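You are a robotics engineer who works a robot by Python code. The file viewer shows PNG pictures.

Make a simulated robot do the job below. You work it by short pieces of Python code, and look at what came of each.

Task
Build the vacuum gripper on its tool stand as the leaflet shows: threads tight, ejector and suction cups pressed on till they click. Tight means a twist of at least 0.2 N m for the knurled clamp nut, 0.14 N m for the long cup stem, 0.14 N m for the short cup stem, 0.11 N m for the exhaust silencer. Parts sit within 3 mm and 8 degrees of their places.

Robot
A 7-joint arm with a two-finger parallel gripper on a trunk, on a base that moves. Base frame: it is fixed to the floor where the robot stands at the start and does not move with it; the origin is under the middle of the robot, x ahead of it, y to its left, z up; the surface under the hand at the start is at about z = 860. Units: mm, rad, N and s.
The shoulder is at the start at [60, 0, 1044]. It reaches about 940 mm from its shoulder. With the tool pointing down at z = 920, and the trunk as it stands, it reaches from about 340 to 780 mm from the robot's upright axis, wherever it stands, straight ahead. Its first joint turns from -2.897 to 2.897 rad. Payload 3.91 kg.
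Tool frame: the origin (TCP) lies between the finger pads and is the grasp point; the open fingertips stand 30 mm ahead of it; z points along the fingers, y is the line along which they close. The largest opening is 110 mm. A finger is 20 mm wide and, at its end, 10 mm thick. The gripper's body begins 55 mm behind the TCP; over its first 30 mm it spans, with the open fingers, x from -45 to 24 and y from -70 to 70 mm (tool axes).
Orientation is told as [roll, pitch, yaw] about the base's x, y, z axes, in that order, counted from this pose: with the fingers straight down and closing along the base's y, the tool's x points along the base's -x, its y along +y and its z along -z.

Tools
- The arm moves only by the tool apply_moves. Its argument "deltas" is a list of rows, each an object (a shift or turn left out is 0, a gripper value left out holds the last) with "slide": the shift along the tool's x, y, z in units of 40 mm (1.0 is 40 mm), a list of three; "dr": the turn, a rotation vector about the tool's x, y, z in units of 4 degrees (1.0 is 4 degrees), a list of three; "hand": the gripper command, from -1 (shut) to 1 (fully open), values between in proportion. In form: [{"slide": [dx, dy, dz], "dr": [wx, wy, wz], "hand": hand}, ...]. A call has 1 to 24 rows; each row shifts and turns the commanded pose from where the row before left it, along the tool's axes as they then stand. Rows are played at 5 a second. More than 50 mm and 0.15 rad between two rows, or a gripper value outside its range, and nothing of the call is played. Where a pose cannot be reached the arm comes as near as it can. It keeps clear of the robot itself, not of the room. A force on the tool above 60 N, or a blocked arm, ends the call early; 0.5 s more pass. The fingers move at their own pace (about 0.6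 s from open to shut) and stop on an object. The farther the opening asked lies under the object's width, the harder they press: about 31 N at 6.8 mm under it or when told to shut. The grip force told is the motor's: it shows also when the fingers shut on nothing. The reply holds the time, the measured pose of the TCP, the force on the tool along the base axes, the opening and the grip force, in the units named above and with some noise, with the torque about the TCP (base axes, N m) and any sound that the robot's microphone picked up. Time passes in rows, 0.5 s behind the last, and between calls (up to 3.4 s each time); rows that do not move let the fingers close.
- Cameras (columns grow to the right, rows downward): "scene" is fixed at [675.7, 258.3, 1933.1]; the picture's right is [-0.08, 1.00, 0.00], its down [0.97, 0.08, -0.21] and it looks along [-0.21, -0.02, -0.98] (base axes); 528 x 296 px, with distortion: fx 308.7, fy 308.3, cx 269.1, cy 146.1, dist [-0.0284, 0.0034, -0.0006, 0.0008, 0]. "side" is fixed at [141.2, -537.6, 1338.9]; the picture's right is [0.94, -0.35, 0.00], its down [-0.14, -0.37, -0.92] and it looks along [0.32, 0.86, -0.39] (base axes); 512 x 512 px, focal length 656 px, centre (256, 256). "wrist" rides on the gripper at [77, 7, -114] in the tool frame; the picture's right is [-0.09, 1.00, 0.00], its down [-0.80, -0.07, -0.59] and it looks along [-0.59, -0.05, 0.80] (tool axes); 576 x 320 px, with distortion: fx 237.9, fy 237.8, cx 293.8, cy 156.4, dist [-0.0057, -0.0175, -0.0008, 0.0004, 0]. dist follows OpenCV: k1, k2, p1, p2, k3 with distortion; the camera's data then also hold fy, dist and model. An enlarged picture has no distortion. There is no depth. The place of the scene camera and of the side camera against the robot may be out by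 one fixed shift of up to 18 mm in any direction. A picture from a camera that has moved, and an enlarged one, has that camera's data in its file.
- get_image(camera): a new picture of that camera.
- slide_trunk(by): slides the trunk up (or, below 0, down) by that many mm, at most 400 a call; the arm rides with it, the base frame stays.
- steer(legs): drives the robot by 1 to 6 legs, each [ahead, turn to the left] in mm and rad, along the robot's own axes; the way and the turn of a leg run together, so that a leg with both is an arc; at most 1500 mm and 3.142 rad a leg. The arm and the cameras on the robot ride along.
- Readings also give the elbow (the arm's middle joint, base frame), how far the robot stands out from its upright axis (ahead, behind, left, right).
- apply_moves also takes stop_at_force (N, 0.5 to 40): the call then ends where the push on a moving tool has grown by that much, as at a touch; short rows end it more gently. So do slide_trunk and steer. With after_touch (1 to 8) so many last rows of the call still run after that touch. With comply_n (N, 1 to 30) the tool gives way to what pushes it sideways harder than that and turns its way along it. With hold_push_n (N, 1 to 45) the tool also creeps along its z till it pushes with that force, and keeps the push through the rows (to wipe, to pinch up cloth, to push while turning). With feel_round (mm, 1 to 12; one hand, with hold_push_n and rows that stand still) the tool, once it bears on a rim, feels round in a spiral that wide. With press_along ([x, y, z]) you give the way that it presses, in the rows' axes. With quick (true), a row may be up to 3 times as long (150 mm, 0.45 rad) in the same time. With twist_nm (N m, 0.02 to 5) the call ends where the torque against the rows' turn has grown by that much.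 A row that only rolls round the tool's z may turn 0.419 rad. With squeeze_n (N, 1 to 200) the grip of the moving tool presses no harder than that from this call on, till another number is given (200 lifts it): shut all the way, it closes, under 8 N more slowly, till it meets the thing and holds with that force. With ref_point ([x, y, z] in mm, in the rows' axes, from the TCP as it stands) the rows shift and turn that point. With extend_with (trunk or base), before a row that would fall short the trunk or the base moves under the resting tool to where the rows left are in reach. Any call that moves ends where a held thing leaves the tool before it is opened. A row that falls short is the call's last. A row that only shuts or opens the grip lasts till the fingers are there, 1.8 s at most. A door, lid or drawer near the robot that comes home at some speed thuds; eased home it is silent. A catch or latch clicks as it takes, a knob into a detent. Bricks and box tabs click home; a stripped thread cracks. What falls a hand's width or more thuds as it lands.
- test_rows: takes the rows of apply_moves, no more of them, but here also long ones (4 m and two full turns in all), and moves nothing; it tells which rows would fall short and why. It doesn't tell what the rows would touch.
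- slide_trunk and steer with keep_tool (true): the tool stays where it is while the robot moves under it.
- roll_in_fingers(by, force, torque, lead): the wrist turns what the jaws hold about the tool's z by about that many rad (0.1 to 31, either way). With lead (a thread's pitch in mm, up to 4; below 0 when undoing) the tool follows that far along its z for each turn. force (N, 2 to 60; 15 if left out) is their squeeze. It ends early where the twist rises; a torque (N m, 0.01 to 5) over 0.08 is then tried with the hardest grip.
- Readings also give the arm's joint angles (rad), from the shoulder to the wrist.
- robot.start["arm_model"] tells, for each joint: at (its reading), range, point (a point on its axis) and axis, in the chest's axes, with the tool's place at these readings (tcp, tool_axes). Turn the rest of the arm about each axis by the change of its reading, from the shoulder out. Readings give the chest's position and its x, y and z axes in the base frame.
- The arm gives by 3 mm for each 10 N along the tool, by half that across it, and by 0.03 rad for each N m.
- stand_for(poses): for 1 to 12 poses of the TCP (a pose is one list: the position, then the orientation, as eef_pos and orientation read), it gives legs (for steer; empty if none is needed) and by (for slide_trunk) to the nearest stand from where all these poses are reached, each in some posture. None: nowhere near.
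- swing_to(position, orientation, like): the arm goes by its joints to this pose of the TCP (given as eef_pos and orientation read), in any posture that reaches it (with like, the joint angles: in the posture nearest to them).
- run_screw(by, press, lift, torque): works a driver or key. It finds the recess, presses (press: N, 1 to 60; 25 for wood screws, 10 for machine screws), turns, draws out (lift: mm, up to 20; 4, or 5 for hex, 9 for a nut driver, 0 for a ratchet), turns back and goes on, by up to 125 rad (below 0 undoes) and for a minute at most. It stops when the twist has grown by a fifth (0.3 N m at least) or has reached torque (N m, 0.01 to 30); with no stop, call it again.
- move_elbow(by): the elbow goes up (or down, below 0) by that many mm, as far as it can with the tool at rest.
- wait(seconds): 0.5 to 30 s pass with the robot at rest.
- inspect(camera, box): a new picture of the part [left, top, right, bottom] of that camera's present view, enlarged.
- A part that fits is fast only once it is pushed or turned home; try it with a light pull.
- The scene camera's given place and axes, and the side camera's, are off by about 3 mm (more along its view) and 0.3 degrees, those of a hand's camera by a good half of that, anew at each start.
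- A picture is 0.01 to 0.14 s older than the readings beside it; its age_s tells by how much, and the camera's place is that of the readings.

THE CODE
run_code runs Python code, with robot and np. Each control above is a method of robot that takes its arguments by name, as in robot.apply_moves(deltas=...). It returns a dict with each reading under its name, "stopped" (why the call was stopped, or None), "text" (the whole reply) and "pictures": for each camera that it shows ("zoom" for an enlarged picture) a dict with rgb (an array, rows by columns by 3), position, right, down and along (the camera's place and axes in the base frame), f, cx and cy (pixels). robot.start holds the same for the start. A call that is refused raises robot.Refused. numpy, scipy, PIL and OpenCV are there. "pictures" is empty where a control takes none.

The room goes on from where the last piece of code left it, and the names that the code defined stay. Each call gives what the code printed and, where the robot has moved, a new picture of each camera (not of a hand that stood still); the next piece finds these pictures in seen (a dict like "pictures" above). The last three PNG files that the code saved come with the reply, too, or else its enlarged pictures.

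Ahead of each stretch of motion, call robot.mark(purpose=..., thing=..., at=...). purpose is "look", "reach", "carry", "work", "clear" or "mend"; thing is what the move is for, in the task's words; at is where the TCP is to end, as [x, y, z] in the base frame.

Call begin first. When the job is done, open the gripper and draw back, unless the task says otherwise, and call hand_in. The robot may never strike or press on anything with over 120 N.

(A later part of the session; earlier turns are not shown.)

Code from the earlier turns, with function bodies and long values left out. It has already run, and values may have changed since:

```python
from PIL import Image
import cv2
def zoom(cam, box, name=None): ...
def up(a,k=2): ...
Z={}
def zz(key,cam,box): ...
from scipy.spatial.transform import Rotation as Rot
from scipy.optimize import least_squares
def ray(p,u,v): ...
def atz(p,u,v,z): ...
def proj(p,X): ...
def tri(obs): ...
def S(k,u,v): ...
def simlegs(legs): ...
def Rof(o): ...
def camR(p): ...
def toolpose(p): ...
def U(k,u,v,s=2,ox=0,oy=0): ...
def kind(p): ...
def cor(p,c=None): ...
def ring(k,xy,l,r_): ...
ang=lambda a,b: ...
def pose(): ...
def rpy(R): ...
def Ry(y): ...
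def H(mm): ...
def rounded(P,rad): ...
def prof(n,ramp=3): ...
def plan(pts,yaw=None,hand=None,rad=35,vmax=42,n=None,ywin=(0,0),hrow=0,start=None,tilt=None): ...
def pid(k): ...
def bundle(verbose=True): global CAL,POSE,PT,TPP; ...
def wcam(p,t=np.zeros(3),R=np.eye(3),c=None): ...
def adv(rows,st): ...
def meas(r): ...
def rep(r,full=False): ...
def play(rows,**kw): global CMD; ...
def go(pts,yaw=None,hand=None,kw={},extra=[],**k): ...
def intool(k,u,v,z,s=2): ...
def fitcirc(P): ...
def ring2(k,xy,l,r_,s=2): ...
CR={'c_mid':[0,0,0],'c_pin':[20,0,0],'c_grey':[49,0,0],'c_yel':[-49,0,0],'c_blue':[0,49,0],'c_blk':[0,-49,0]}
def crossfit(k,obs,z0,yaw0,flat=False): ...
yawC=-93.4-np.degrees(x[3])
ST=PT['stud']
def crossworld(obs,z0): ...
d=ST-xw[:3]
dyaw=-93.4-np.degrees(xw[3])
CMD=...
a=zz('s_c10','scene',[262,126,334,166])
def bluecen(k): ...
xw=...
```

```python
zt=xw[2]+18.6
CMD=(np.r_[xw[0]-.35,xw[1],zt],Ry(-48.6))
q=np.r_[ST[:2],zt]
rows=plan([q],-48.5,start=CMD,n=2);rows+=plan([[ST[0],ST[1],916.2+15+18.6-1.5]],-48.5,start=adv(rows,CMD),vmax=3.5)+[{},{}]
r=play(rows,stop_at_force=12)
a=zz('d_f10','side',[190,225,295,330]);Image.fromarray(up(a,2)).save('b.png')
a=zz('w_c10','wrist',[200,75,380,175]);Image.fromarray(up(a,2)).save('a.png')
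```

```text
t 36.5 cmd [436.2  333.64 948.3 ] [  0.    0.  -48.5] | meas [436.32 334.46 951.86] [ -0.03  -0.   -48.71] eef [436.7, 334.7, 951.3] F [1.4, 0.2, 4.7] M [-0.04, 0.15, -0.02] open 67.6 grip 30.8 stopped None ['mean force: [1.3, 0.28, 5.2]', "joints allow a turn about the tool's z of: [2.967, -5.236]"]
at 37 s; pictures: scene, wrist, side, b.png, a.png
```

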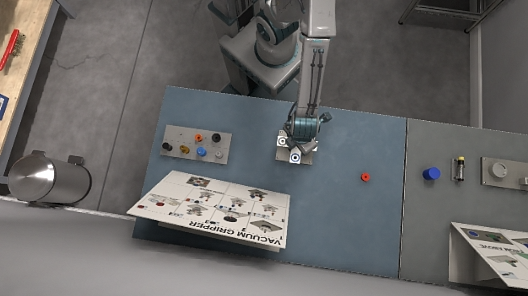

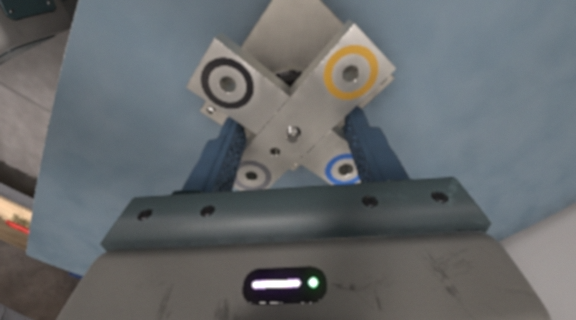

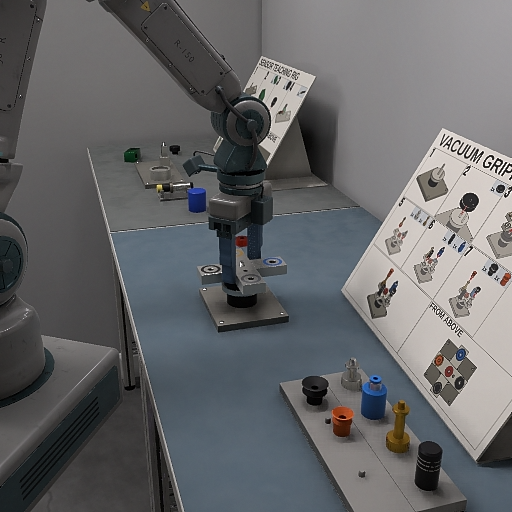

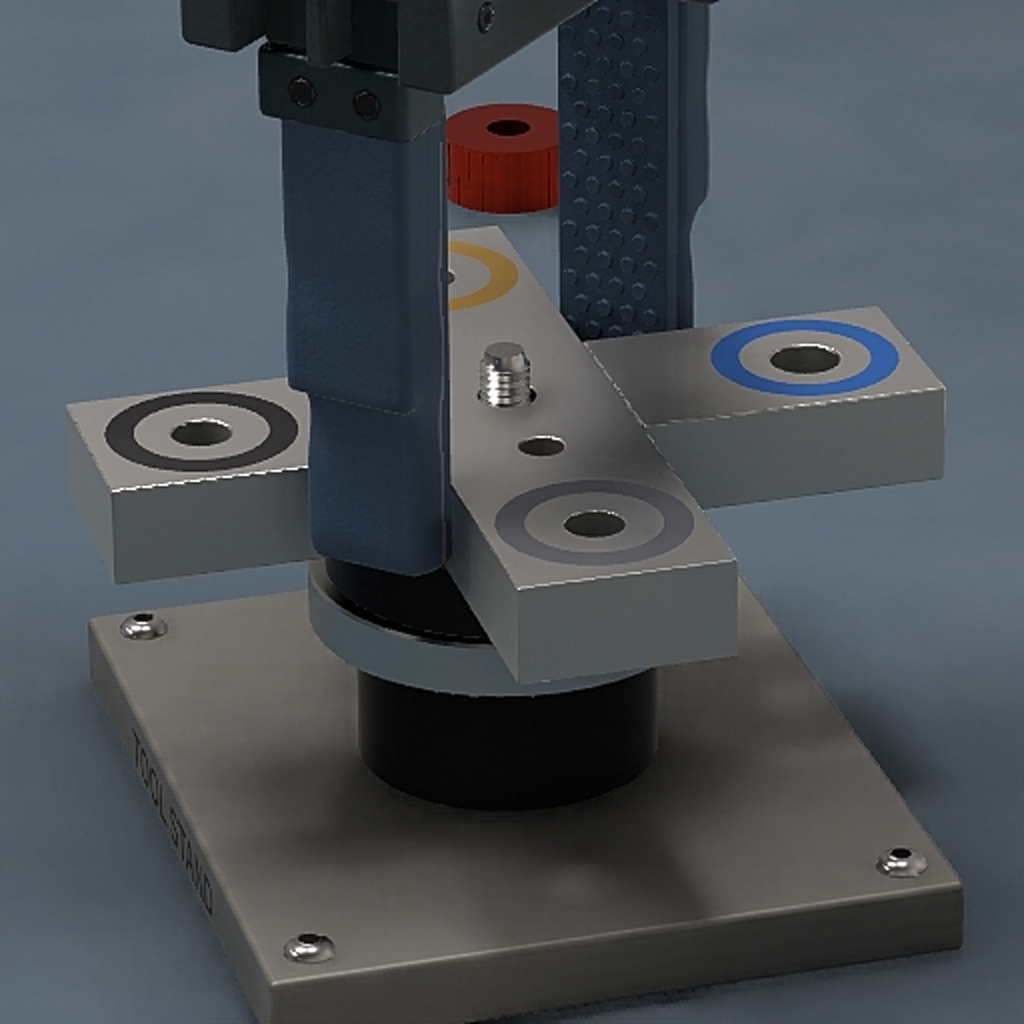

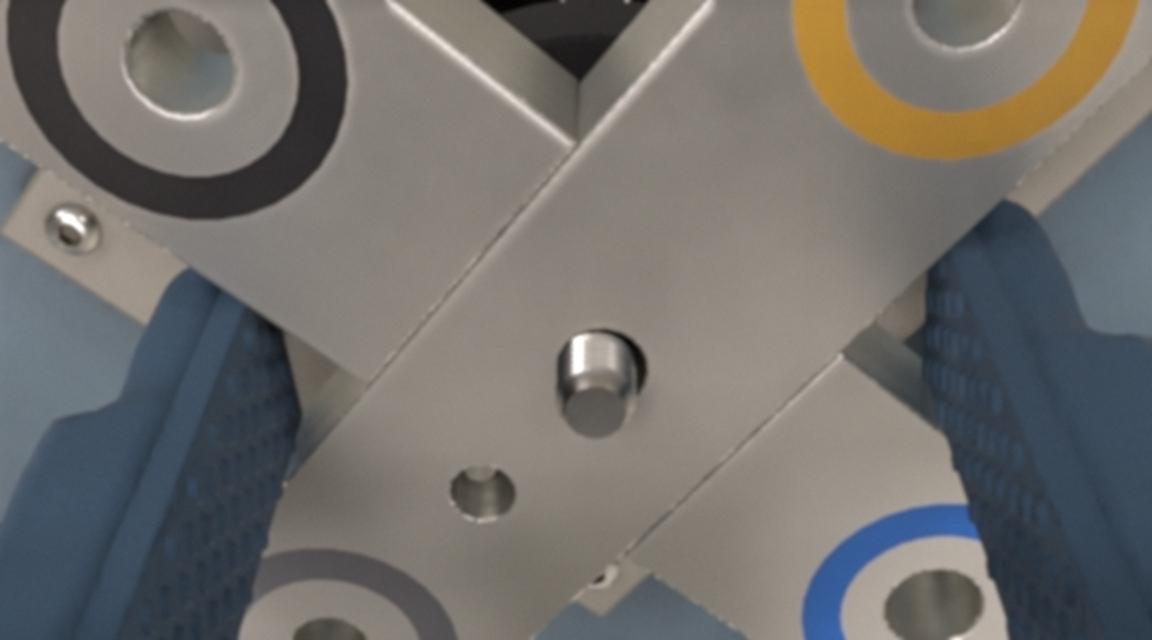

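```python
zz('s_c10','scene',[262,126,334,166])
xw=crossworld([('c_blue','s_c10',*bluecen('s_c10')),('c_blk','d_f10',201,431),('c_pin','d_f10',541,445.5),('c_grey','d_f10',594.5,522),('c_blue','d_f10',805,357)],932)
if xw[2]<933:
    CMD=(np.array([436.2,334.2,948.5]),CMD[1])
    robot.mark(purpose='clear',thing='cross body',at=[ST[0],ST[1],1000])
    play([{'hand':H(82)}])
    N=PT['nut'];print(N)
    robot.mark(purpose='reach',thing='knurled clamp nut',at=[N[0],N[1],893])
    rows=plan([[ST[0],ST[1],1010],[N[0],N[1],1010],[N[0],N[1],918]],-19,48,start=CMD,rad=[35,70],ywin=(3,2),hrow=5)
    r=play(rows)
    a=zz('w_n11','wrist',[222,70,366,150]);Image.fromarray(up(a,2)).save('a.png')
    a=zz('d_f11','side',[190,205,295,310]);Image.fromarray(up(a,2)).save('b.png')
    a=zz('s_c11','scene',[258,120,338,165]);Image.fromarray(up(a,2)).save('c.png')
```

```text
cross in world [436.89 334.36 932.76] [-93.76   0.03  -0.12] rms 0.32273450950879634
t 37.5 cmd [436.2 334.2 948.5] [  0.    0.  -48.5] | meas [436.42 334.45 951.9 ] [  0.06  -0.   -48.71] eef [436.8, 334.7, 951.4] F [0.0, -0.7, -0.5] M [0.02, 0.01, 0.0] open 81.8 grip 0.1 stopped None ['mean force: [0.04, -0.02, -0.59]', "joints allow a turn about the tool's z of: [2.967, -4.189]"]
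[522.57 582.7  872.67]
t 40.3 cmd [522.57 582.7  918.  ] [  0.   0. -19.] | meas [521.66 582.96 918.71] [  0.04  -0.01 -18.87] eef [520.9, 583.3, 918.0] F [0.1, 0.0, 0.2] M [0.02, 0.0, -0.02] open 48.3 grip 0.1 stopped None ["joints allow a turn about the tool's z of: [2.618, -4.712]"]
at 40 s; pictures: scene, wrist, side, a.png, b.png, c.png
```

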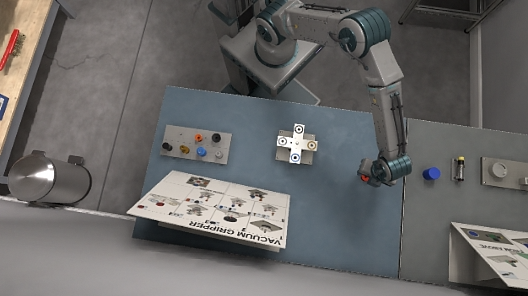

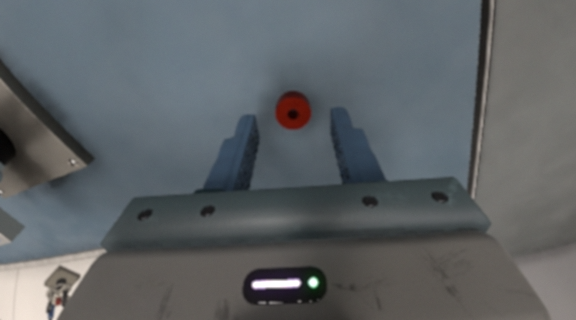

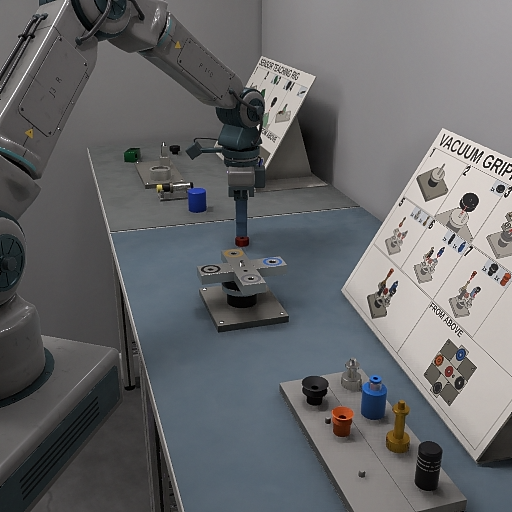

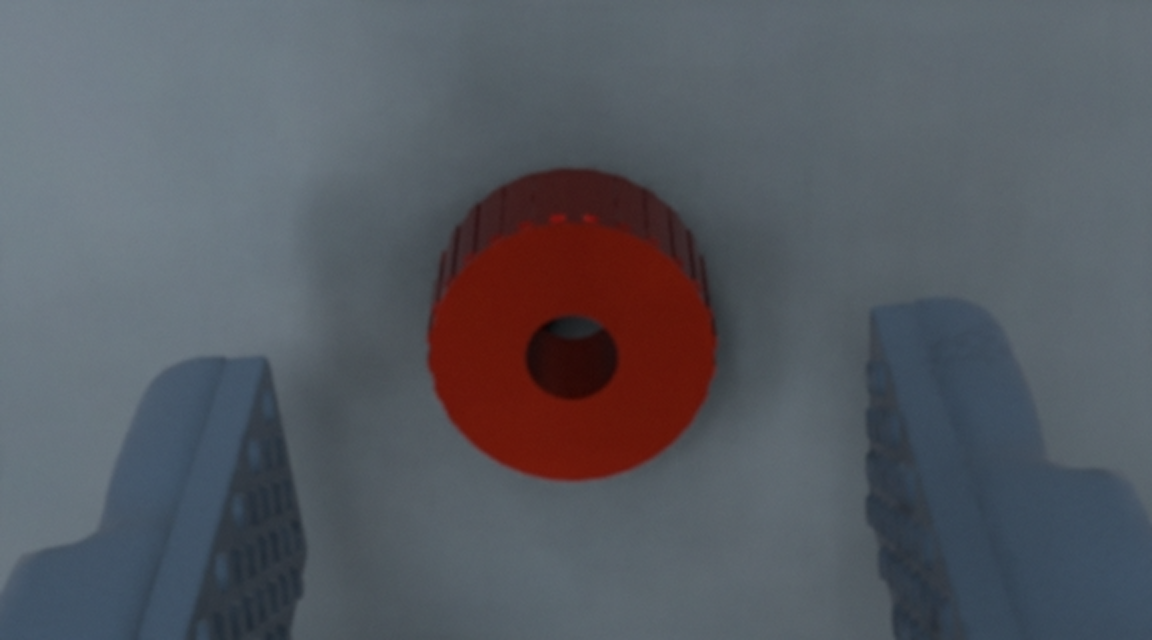

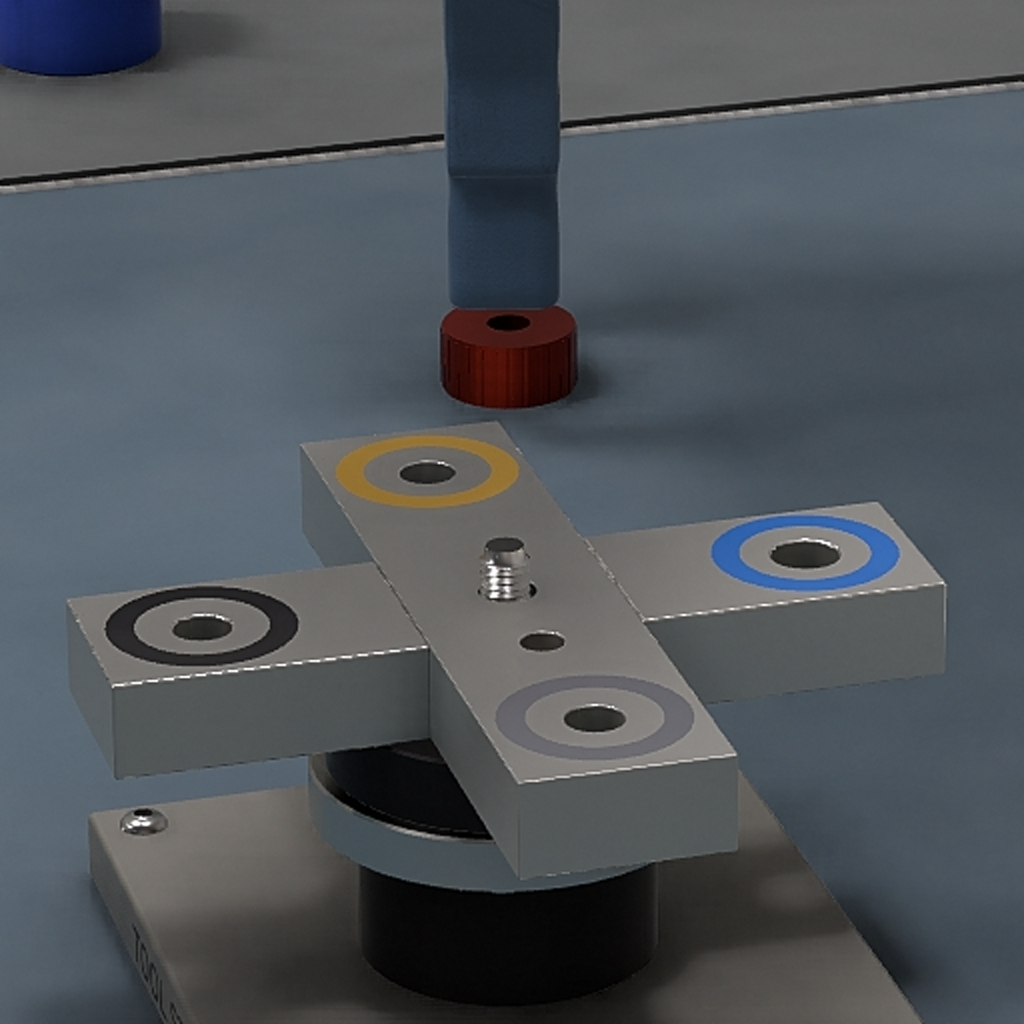

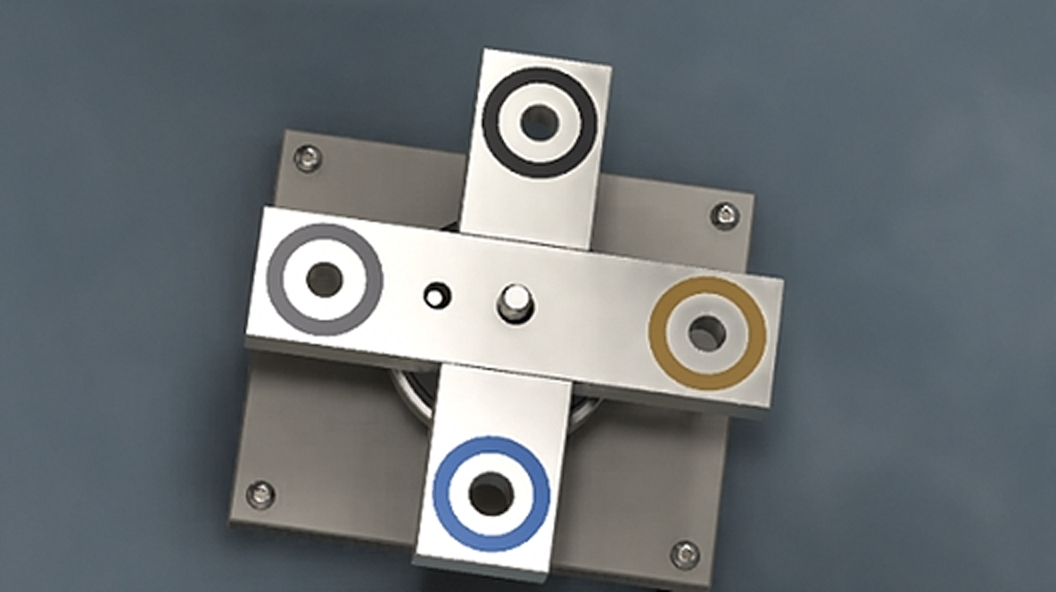

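```python
xw=crossworld([('c_blue','s_c11',492,493.5),('c_blk','s_c11',539.5,122),('c_grey','s_c11',324.5,279.5),('c_yel','s_c11',707.5,333),('c_blk','d_f11',202,626),('c_yel','d_f11',427.5,471.5),('c_pin','d_f11',542,640.5),('c_grey','d_f11',595.5,717),('c_blue','d_f11',805.5,552.5)],932)
def circ_tool(k,pts,dia,s=2):
    c,d=fitcirc([intool(k,u,v,30,s) for u,v in pts]); o=wcam(k)['position']; return o+(np.r_[c,30]-o)*dia/d
print(circ_tool('w_n11',[(429,350),(716,350),(572,480),(572,221)],26.6))
c=intool('w_n11',572,357,45.8);print(c, CMD[1]@c)
CMD=(N-CMD[1]@c,CMD[1]);print(CMD[0])
r=go([[N[0],N[1],908],[N[0],N[1],892.8]],-19,48,vmax=12,rad=5,extra=[{'hand':-1},{}])
a=zz('w_n12','wrist',[222,85,366,165]);Image.fromarray(up(a,2)).save('a.png')
a=zz('d_f12','side',[200,175,285,260]);Image.fromarray(up(a,2)).save('b.png')
```

```text
cross in world [436.91 334.33 932.75] [-93.55   0.02  -0.01] rms 0.1666847208039472
[-0.85 -0.42 46.43]
[-0.61 -0.44 45.8 ] [  0.43  -0.62 -45.8 ]
[522.14 583.32 918.47]
rows 6
t 42.1 cmd [522.57 582.7  892.8 ] [  0.   0. -19.] | meas [523.58 582.18 894.82] [  0.09  -0.01 -18.92] eef [523.9, 582.1, 894.6] F [0.2, -0.5, 0.1] M [0.01, -0.01, 0.0] open 23.7 grip 30.7 stopped None ['mean force: [-0.41, -0.01, -0.09]', "joints allow a turn about the tool's z of: [2.618, -4.712]"]
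at 42 s; pictures: scene, wrist, side, a.png, b.png
```

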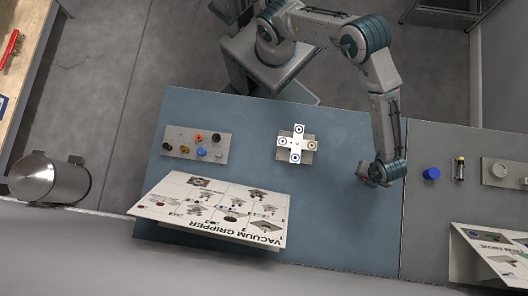

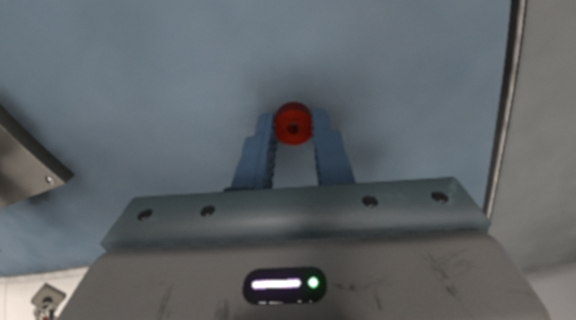

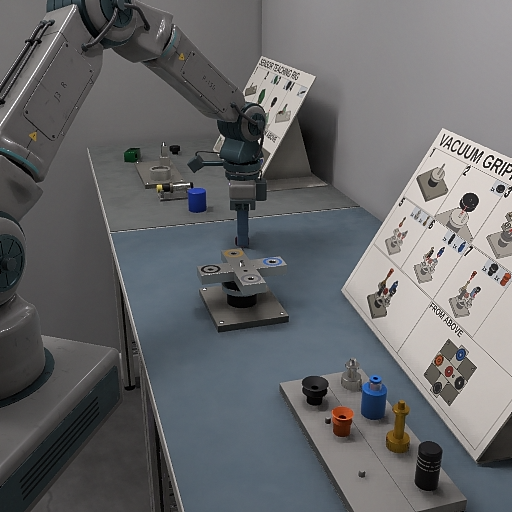

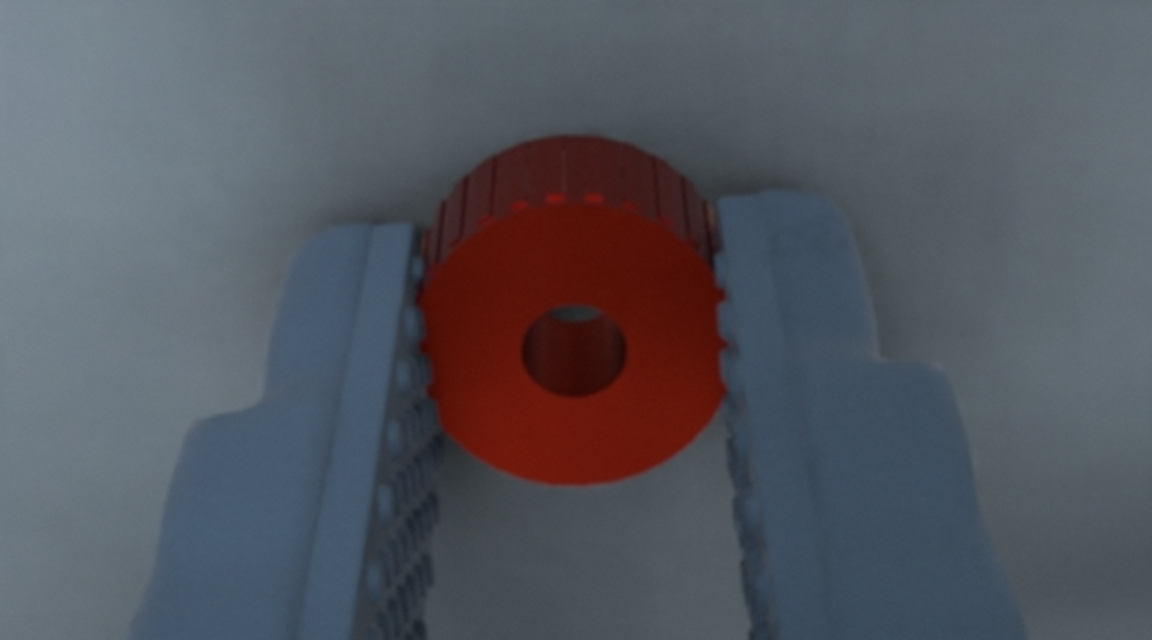

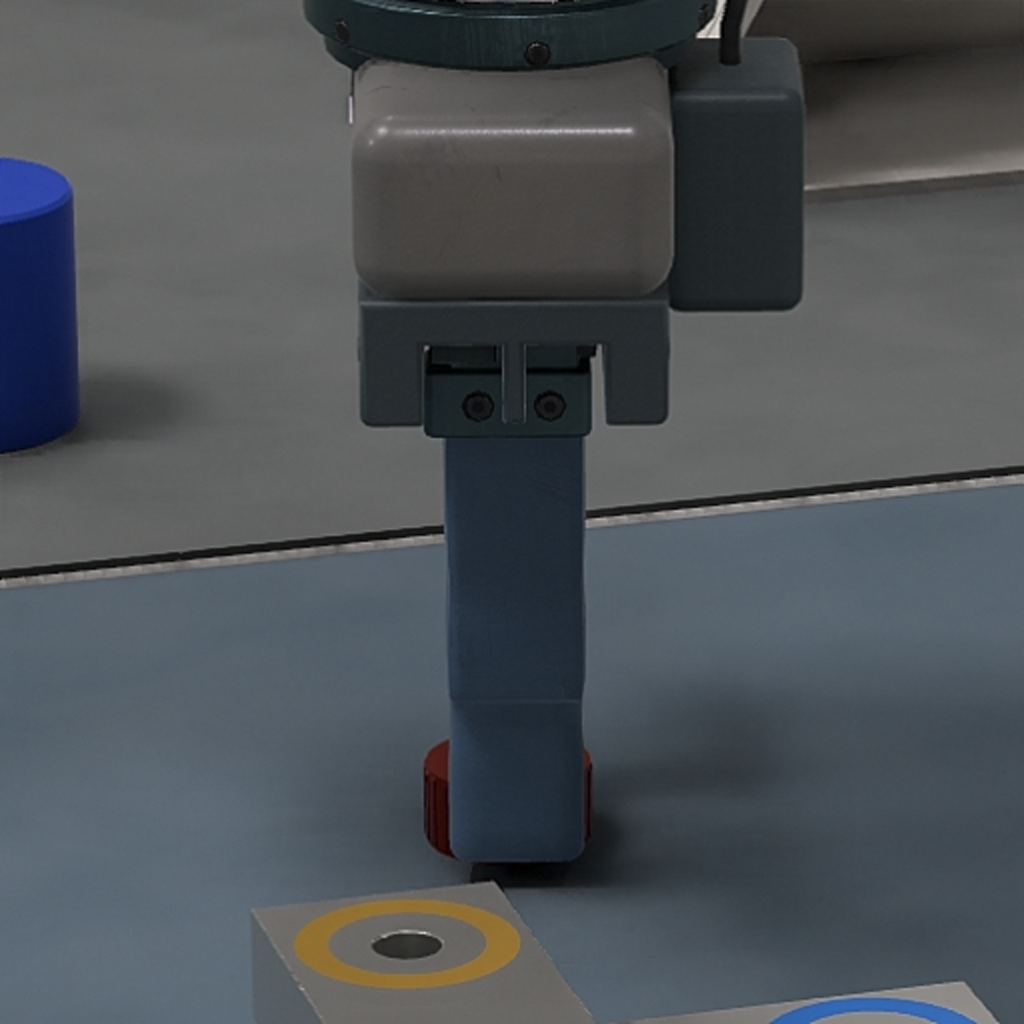

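```python
def sidepos(k,u,v,Xt,R,t0):
    p=cor(k);o,d=ray(p,*U(k,u,v)[1:]);X=t0+R@np.array(Xt,float);n=np.r_[d[:2],0];return o+d*((X-o)@n)/(d@n)-R@np.array(Xt,float)
t=sidepos('d_f12',513.5,406.5,[0,-23.7/2-TPP[5]-TPP[3],TPP[4]],CMD[1],np.array([523.6,582.3,894.]));print(t)
cn=intool('w_n12',574,351,t[2]-N[2]);print(cn)
cn=np.array([1.2,0,cn[2]])
CMD=(np.array([523.2,582.2,893.3]),CMD[1])
off=Ry(71)@np.r_[cn[:2],0];q=ST-off
zb=t[2]-859.7;print('nut bottom in tool',zb)
robot.mark(purpose='carry',thing='knurled clamp nut',at=[q[0],q[1],938+zb])
r=go([[523.2,582.2,1005],[q[0],q[1],1005],[q[0],q[1],ST[2]+zb+5]],71,rad=[80,22],ywin=(2,1))
a=zz('w_n13','wrist',[170,30,422,170]);Image.fromarray(up(a,2)).save('a.png')
a=zz('d_f13','side',[198,200,288,290]);Image.fromarray(up(a,2)).save('b.png')
```

```text
[523.97 582.17 893.75]
[ 1.46 -0.   21.09]
nut bottom in tool 34.05433152903447
rows 15
t 45.6 cmd [436.6  334.77 979.72] [ 0.  0. 71.] | meas [436.48 334.28 978.12] [ 0.01  0.02 71.16] eef [435.3, 335.5, 977.5] F [0.5, 0.0, -0.2] M [0.02, -0.04, -0.01] open 23.7 grip 31.0 stopped None ["joints allow a turn about the tool's z of: [5.061, -2.094]"]
at 46 s; pictures: scene, wrist, side, a.png, b.png
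```

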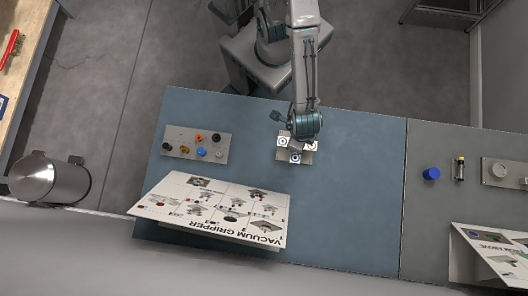

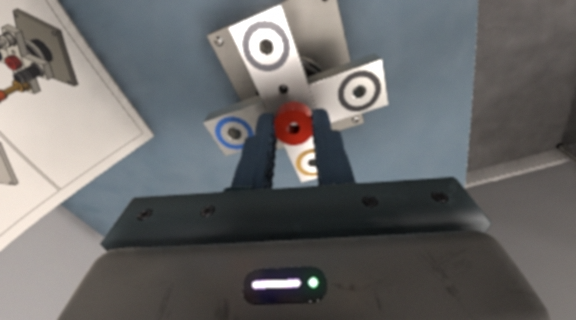

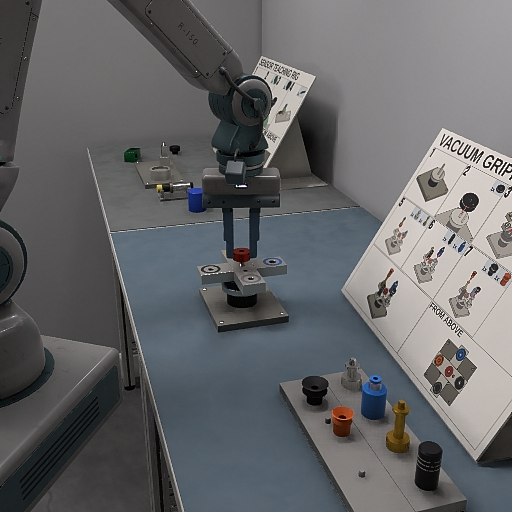

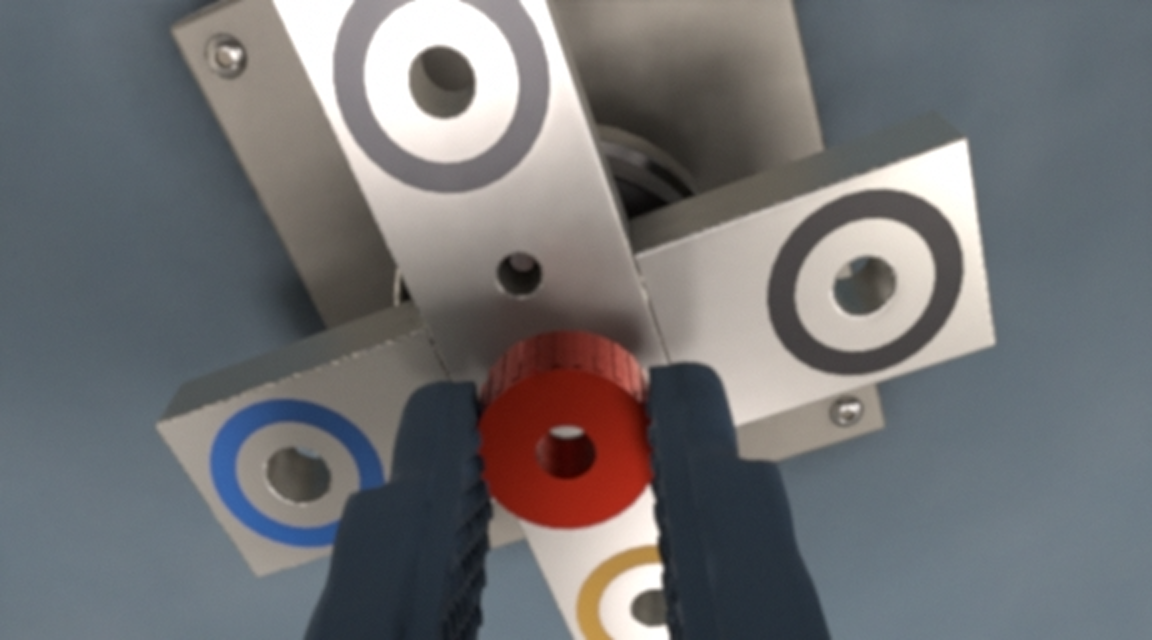

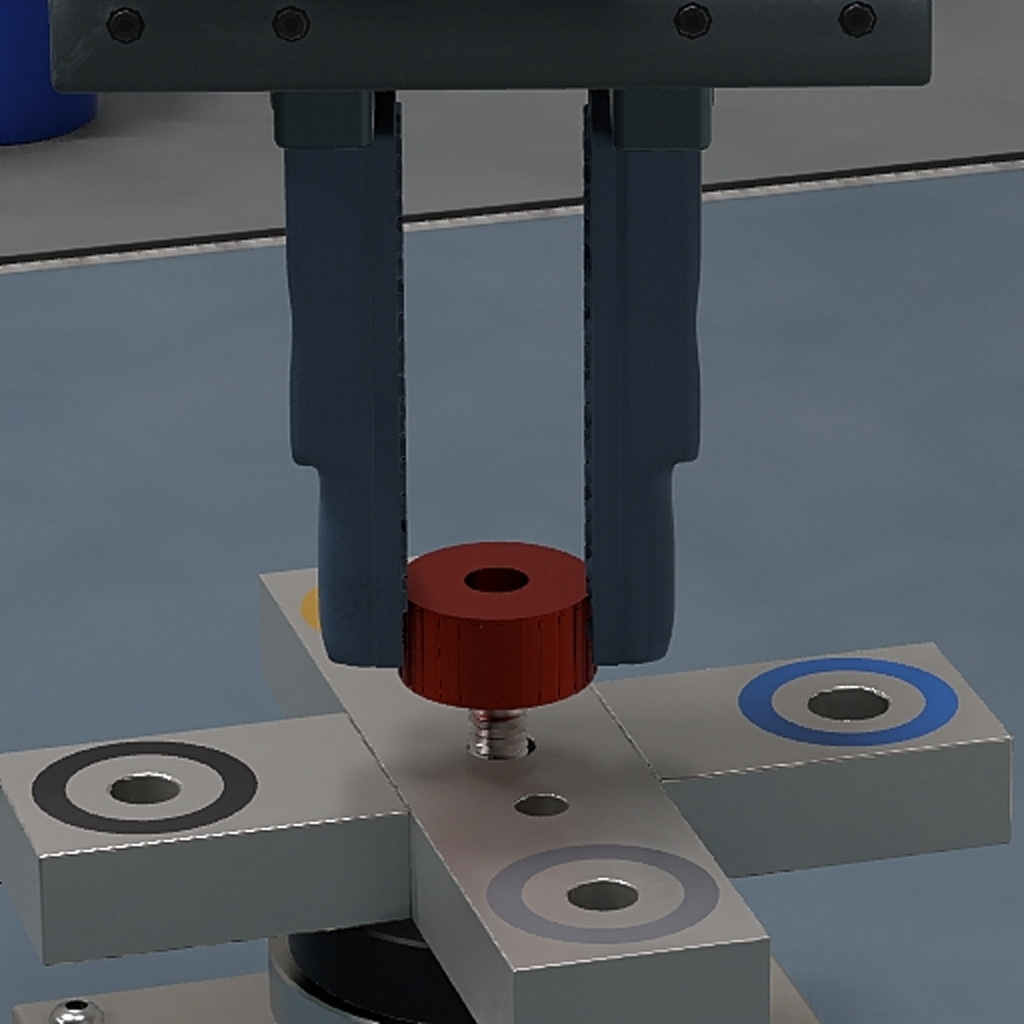

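```python
def setports(xw):
    for n,v in CR.items(): PT['P'+n[1:]]=xw[:3]+Rot.from_euler('z',xw[3]).apply(np.array(v,float))
setports(xw)
def locate(k,wobs,tobs=[],m=None):
    t0,Rr=m or meas(r)
    def P(x): return t0+x[:3],Rot.from_rotvec(x[3:]).as_matrix()@Rr
    def res(x):
        t,R=P(x);p=wcam(k,t,R);o=[x[:3]/.8,x[3:]/.0015]
        for n,u,v in wobs: o.append((proj(p,PT[n])-U(k,u,v)[1:])/.7)
        for kk,u,v,X in tobs: o.append((proj(cor(kk),t+R@np.array(X,float))-U(kk,u,v)[1:])/.7)
        return np.concatenate(o)
    s=least_squares(res,np.zeros(6),x_scale='jac');t,R=P(s.x);print('located',t,rpy(R),'res',s.fun);return t,R
cn=intool('w_n13',566.5,452,21.1);print(cn)
t,R=locate('w_n13',[('P_grey',442.5,82),('P_pin',519.5,274),('P_blk',864,286),('P_blue',298.5,475.5),('scr_fr',223,58),('scr_nl',848,414)],[('d_f13',496.5,579,cn)])
nb=t+R@(cn+[0,0,13]);print('nut bottom',nb,ST-nb)
d=ST-nb
if np.linalg.norm(d[:2])<1.6:
    q=CMD[0]+np.r_[d[:2]*.7,0]
    r=go([q-[0,0,2.5],q-[0,0,11]],71,vmax=2,rad=1,kw=dict(stop_at_force=4))
    a=zz('w_n14','wrist',[170,30,422,170]);Image.fromarray(up(a,2)).save('a.png')
    a=zz('d_f14','side',[198,200,288,290]);Image.fromarray(up(a,2)).save('b.png')
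```

```text
[ 1.68  0.06 21.1 ]
located [436.53 334.25 978.63] [ 0.03  0.05 71.18] res [ 0.06 -0.03  0.64 -0.27  0.34  0.28 -0.86  0.52  0.02  0.32 -0.06 -0.41  0.23  0.19  0.82 -0.77 -0.04 -0.43  0.11  0.38]
nut bottom [435.9  332.65 944.54] [ 0.3   0.99 -3.87]
rows 9
t 47.5 cmd [436.76 335.01 972.85] [ 0.11  0.09 71.11] | meas [436.76 335.01 972.85] [ 0.11  0.09 71.11] eef [437.5, 334.5, 972.6] F [0.2, 0.0, 0.5] M [-0.01, 0.06, 0.03] open 23.6 grip 30.5 stopped stopped in row 7: the force on the tool changed by as much as was asked; the commanded pose now lies on the row's line, as far along as the tool got ["joints allow a turn about the tool's z of: [5.061, -2.094]", "stopped in row 7: the force on the tool changed by as much as was asked; the commanded pose now lies on the row's line, as far along as the tool got"]
at 47 s; pictures: scene, wrist, side, a.png, b.png
```

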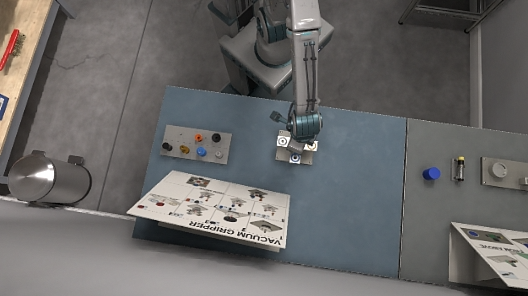

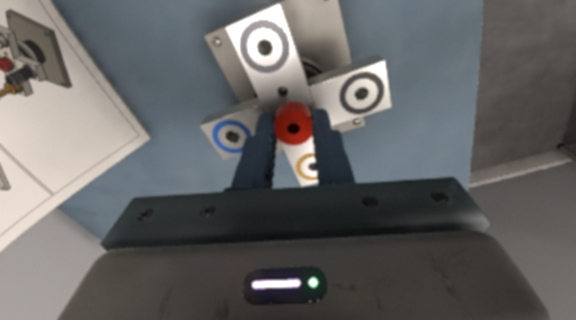

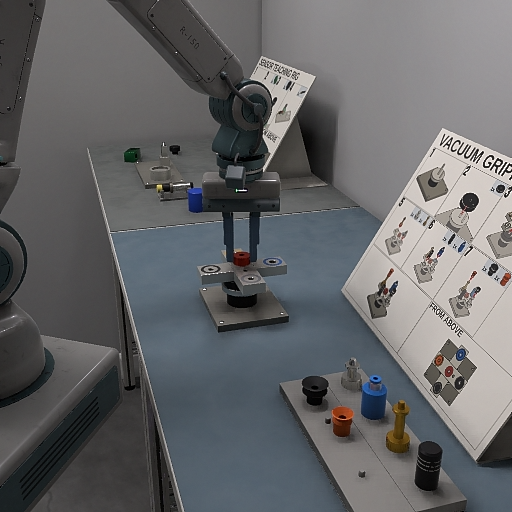

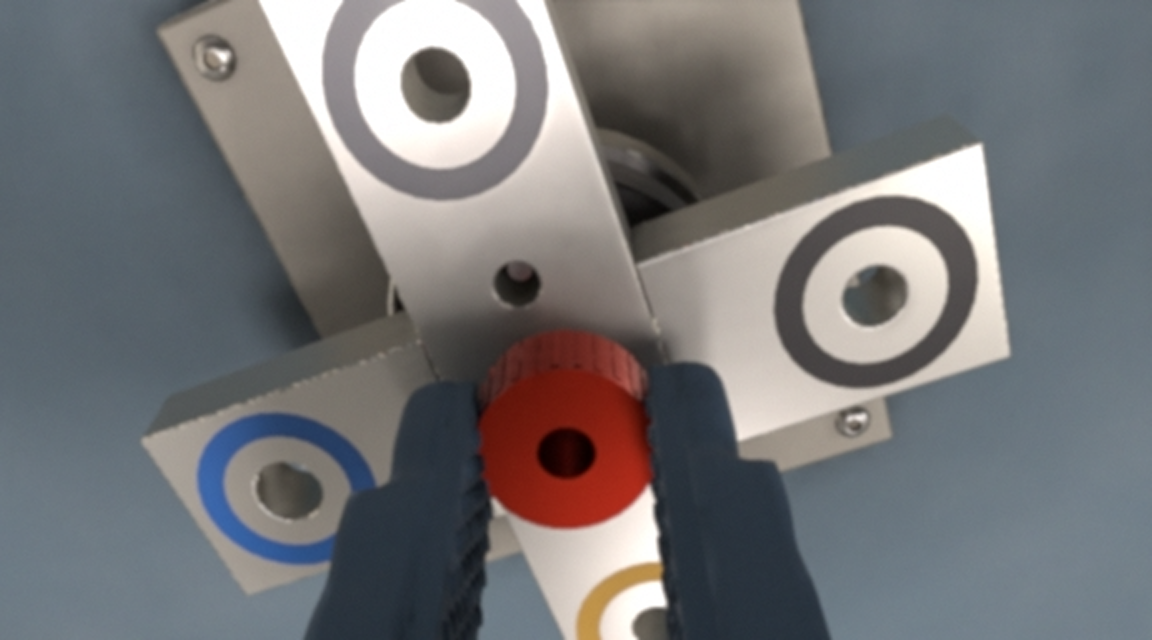

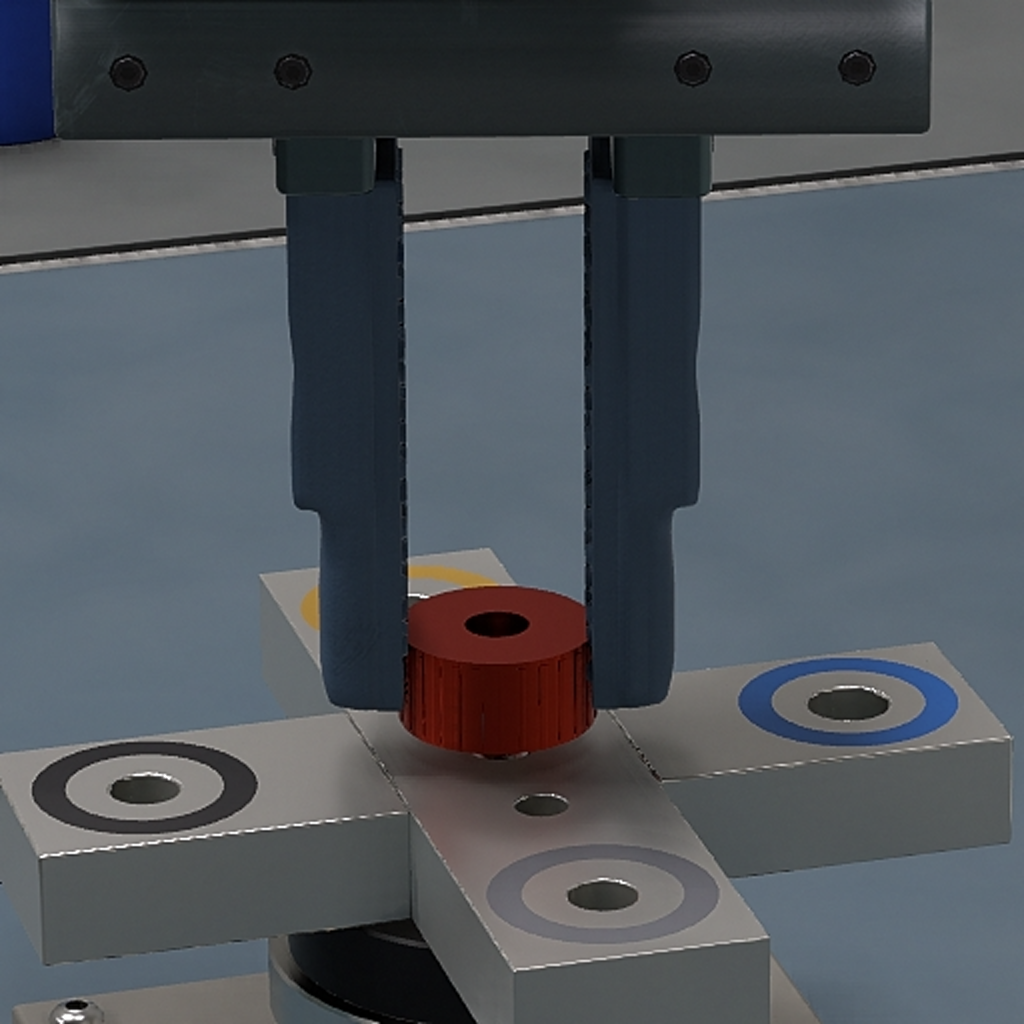

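```python
t,R=locate('w_n14',[('P_grey',436,85),('P_pin',517.5,284),('P_blk',875,295),('P_blue',288.5,490.5),('scr_fr',211,60),('scr_nl',854,424)],[('d_f14',497,623.5,cn)])
nb=t+R@(cn+[0,0,13]);print('nut bottom',nb,ST-nb)
robot.mark(purpose='work',thing='knurled clamp nut',at=[ST[0],ST[1],967])
try:
    r=play([{}]*2+[{'dr':[0,0,15/4]}]*12+[{},{}],hold_push_n=5,ref_point=[1.6,0,0],twist_nm=0.15)
except robot.Refused as e:
    print('refused',e)
a=zz('w_n15','wrist',[170,30,422,170]);Image.fromarray(up(a,2)).save('a.png')
a=zz('d_f15','side',[198,200,288,290]);Image.fromarray(up(a,2)).save('b.png')
```

```text
located [436.97 335.31 971.85] [ 0.13  0.11 71.14] res [ 0.27  0.38 -1.25 -0.16  0.36  0.36 -0.72  0.3  -0.36  0.13 -0.39  0.03  0.49  0.83  0.86 -0.85  0.21 -0.48  0.24 -0.31]
nut bottom [436.28 333.7  937.76] [-0.07 -0.06  2.91]
t 50.9 cmd [436.39 333.54 971.31] [  -0.14    0.23 -108.87] | meas [436.39 333.54 971.31] [  -0.14    0.23 -108.87] eef [435.8, 333.0, 970.4] F [-1.2, 3.5, 4.9] M [0.15, -0.08, 0.05] open 23.6 grip 30.7 stopped None ['mean force: [-0.17, 4.56, 5.31]', "joints allow a turn about the tool's z of: [1.92, -5.236]"]
at 51 s; pictures: scene, wrist, side, a.png, b.png
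```

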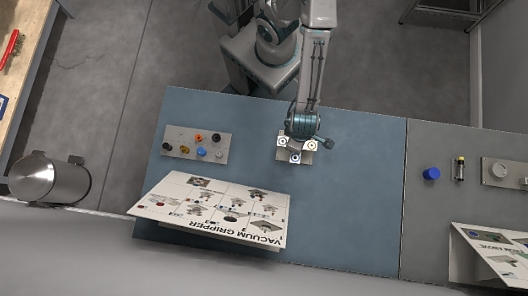

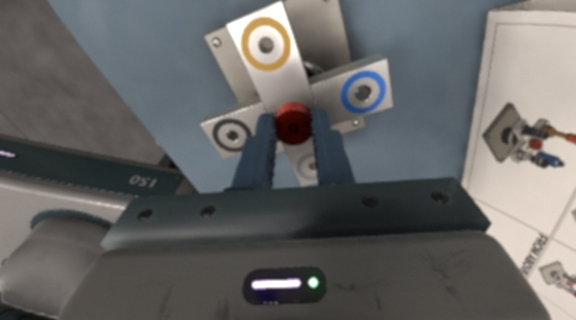

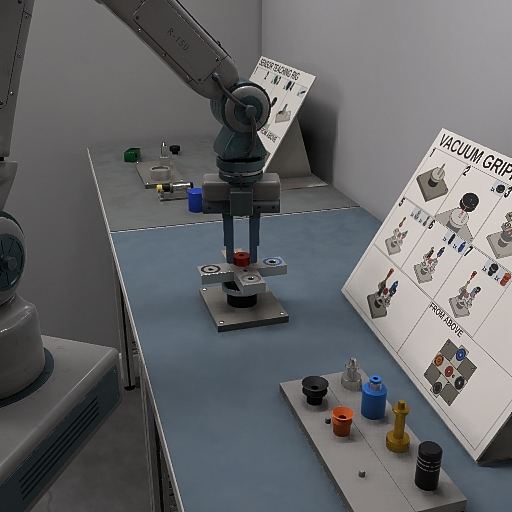

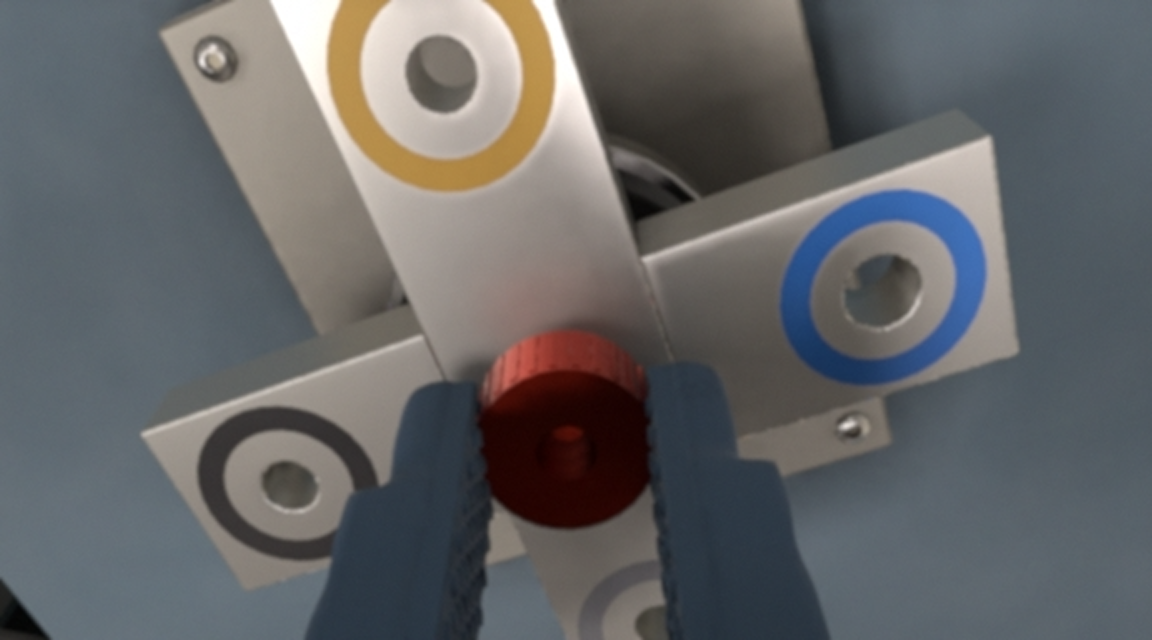

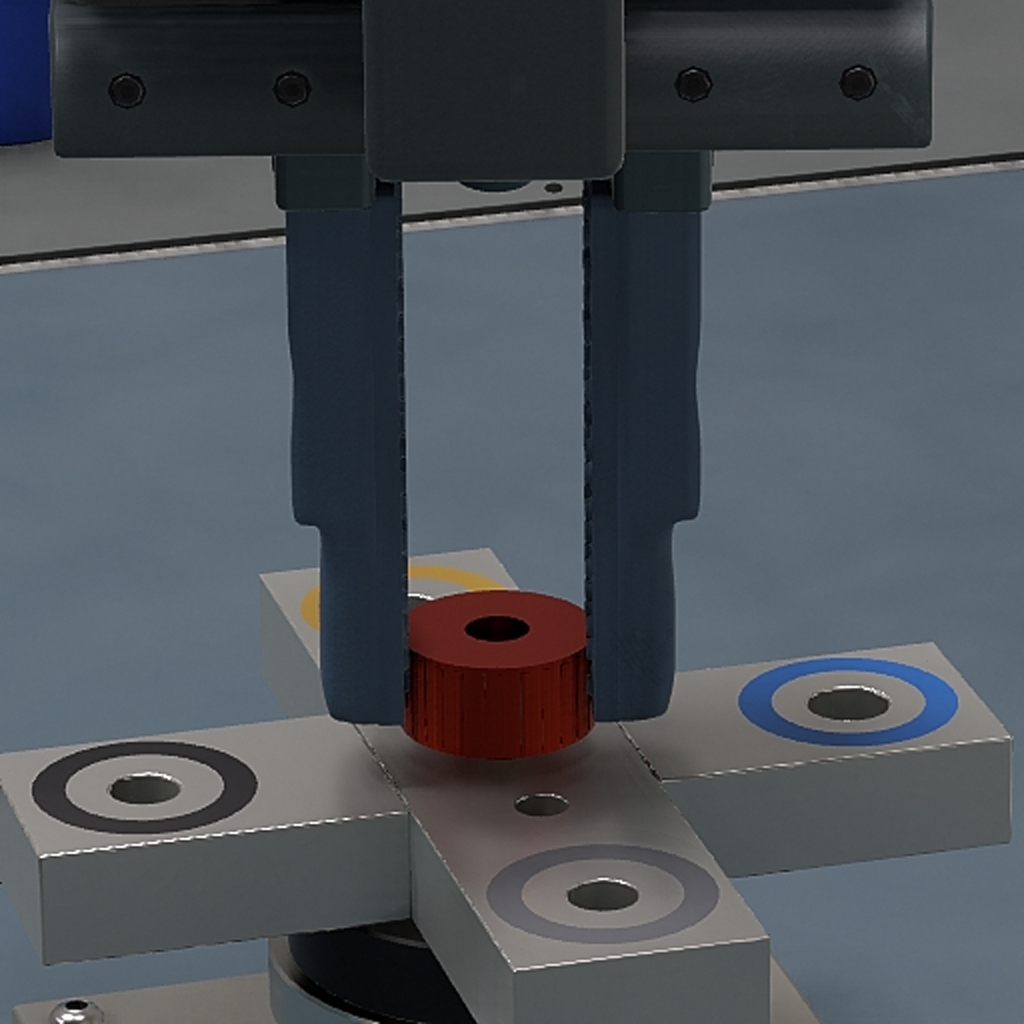

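```python
def rollrows(dyaw,dw=(0,0,0),step=22):
    n=int(np.ceil(abs(dyaw)/step));R=CMD[1];rows=[]
    for i in range(n):
        rows.append({'dr':[0,0,-dyaw/n/4],'slide':(R.T@np.array(dw,float)/n/40).tolist()});R=R@Rot.from_euler('z',-dyaw/n,degrees=True).as_matrix()
    return rows
CMD=(np.array([435.65,331.6,969.7]),Ry(-109))
try: r=play([{'hand':H(36)}]+rollrows(90,[0.55,2.0,1.2]))
except robot.Refused as e:
    print(e); r=play([{'hand':H(36)},{'slide':(CMD[1].T@[0.55,2.0,1.2]/40).tolist(),'dr':[0,0,-2]}]+[{'dr':[0,0,-82/16]}]*4)
a=zz('w_n16','wrist',[170,30,422,170]);Image.fromarray(up(a,2)).save('a.png')
a=zz('d_f16','side',[198,200,288,290]);Image.fromarray(up(a,2)).save('b.png')
```

```text
t 53.2 cmd [436.2 333.6 970.9] [  0.   0. -19.] | meas [436.52 333.09 969.72] [ -0.01   0.02 -18.99] eef [436.8, 333.2, 969.0] F [-0.3, -0.6, -0.3] M [0.01, -0.02, 0.0] open 35.5 grip 0.0 stopped None ["joints allow a turn about the tool's z of: [3.491, -3.665]"]
at 53 s; pictures: scene, wrist, side, a.png, b.png
```

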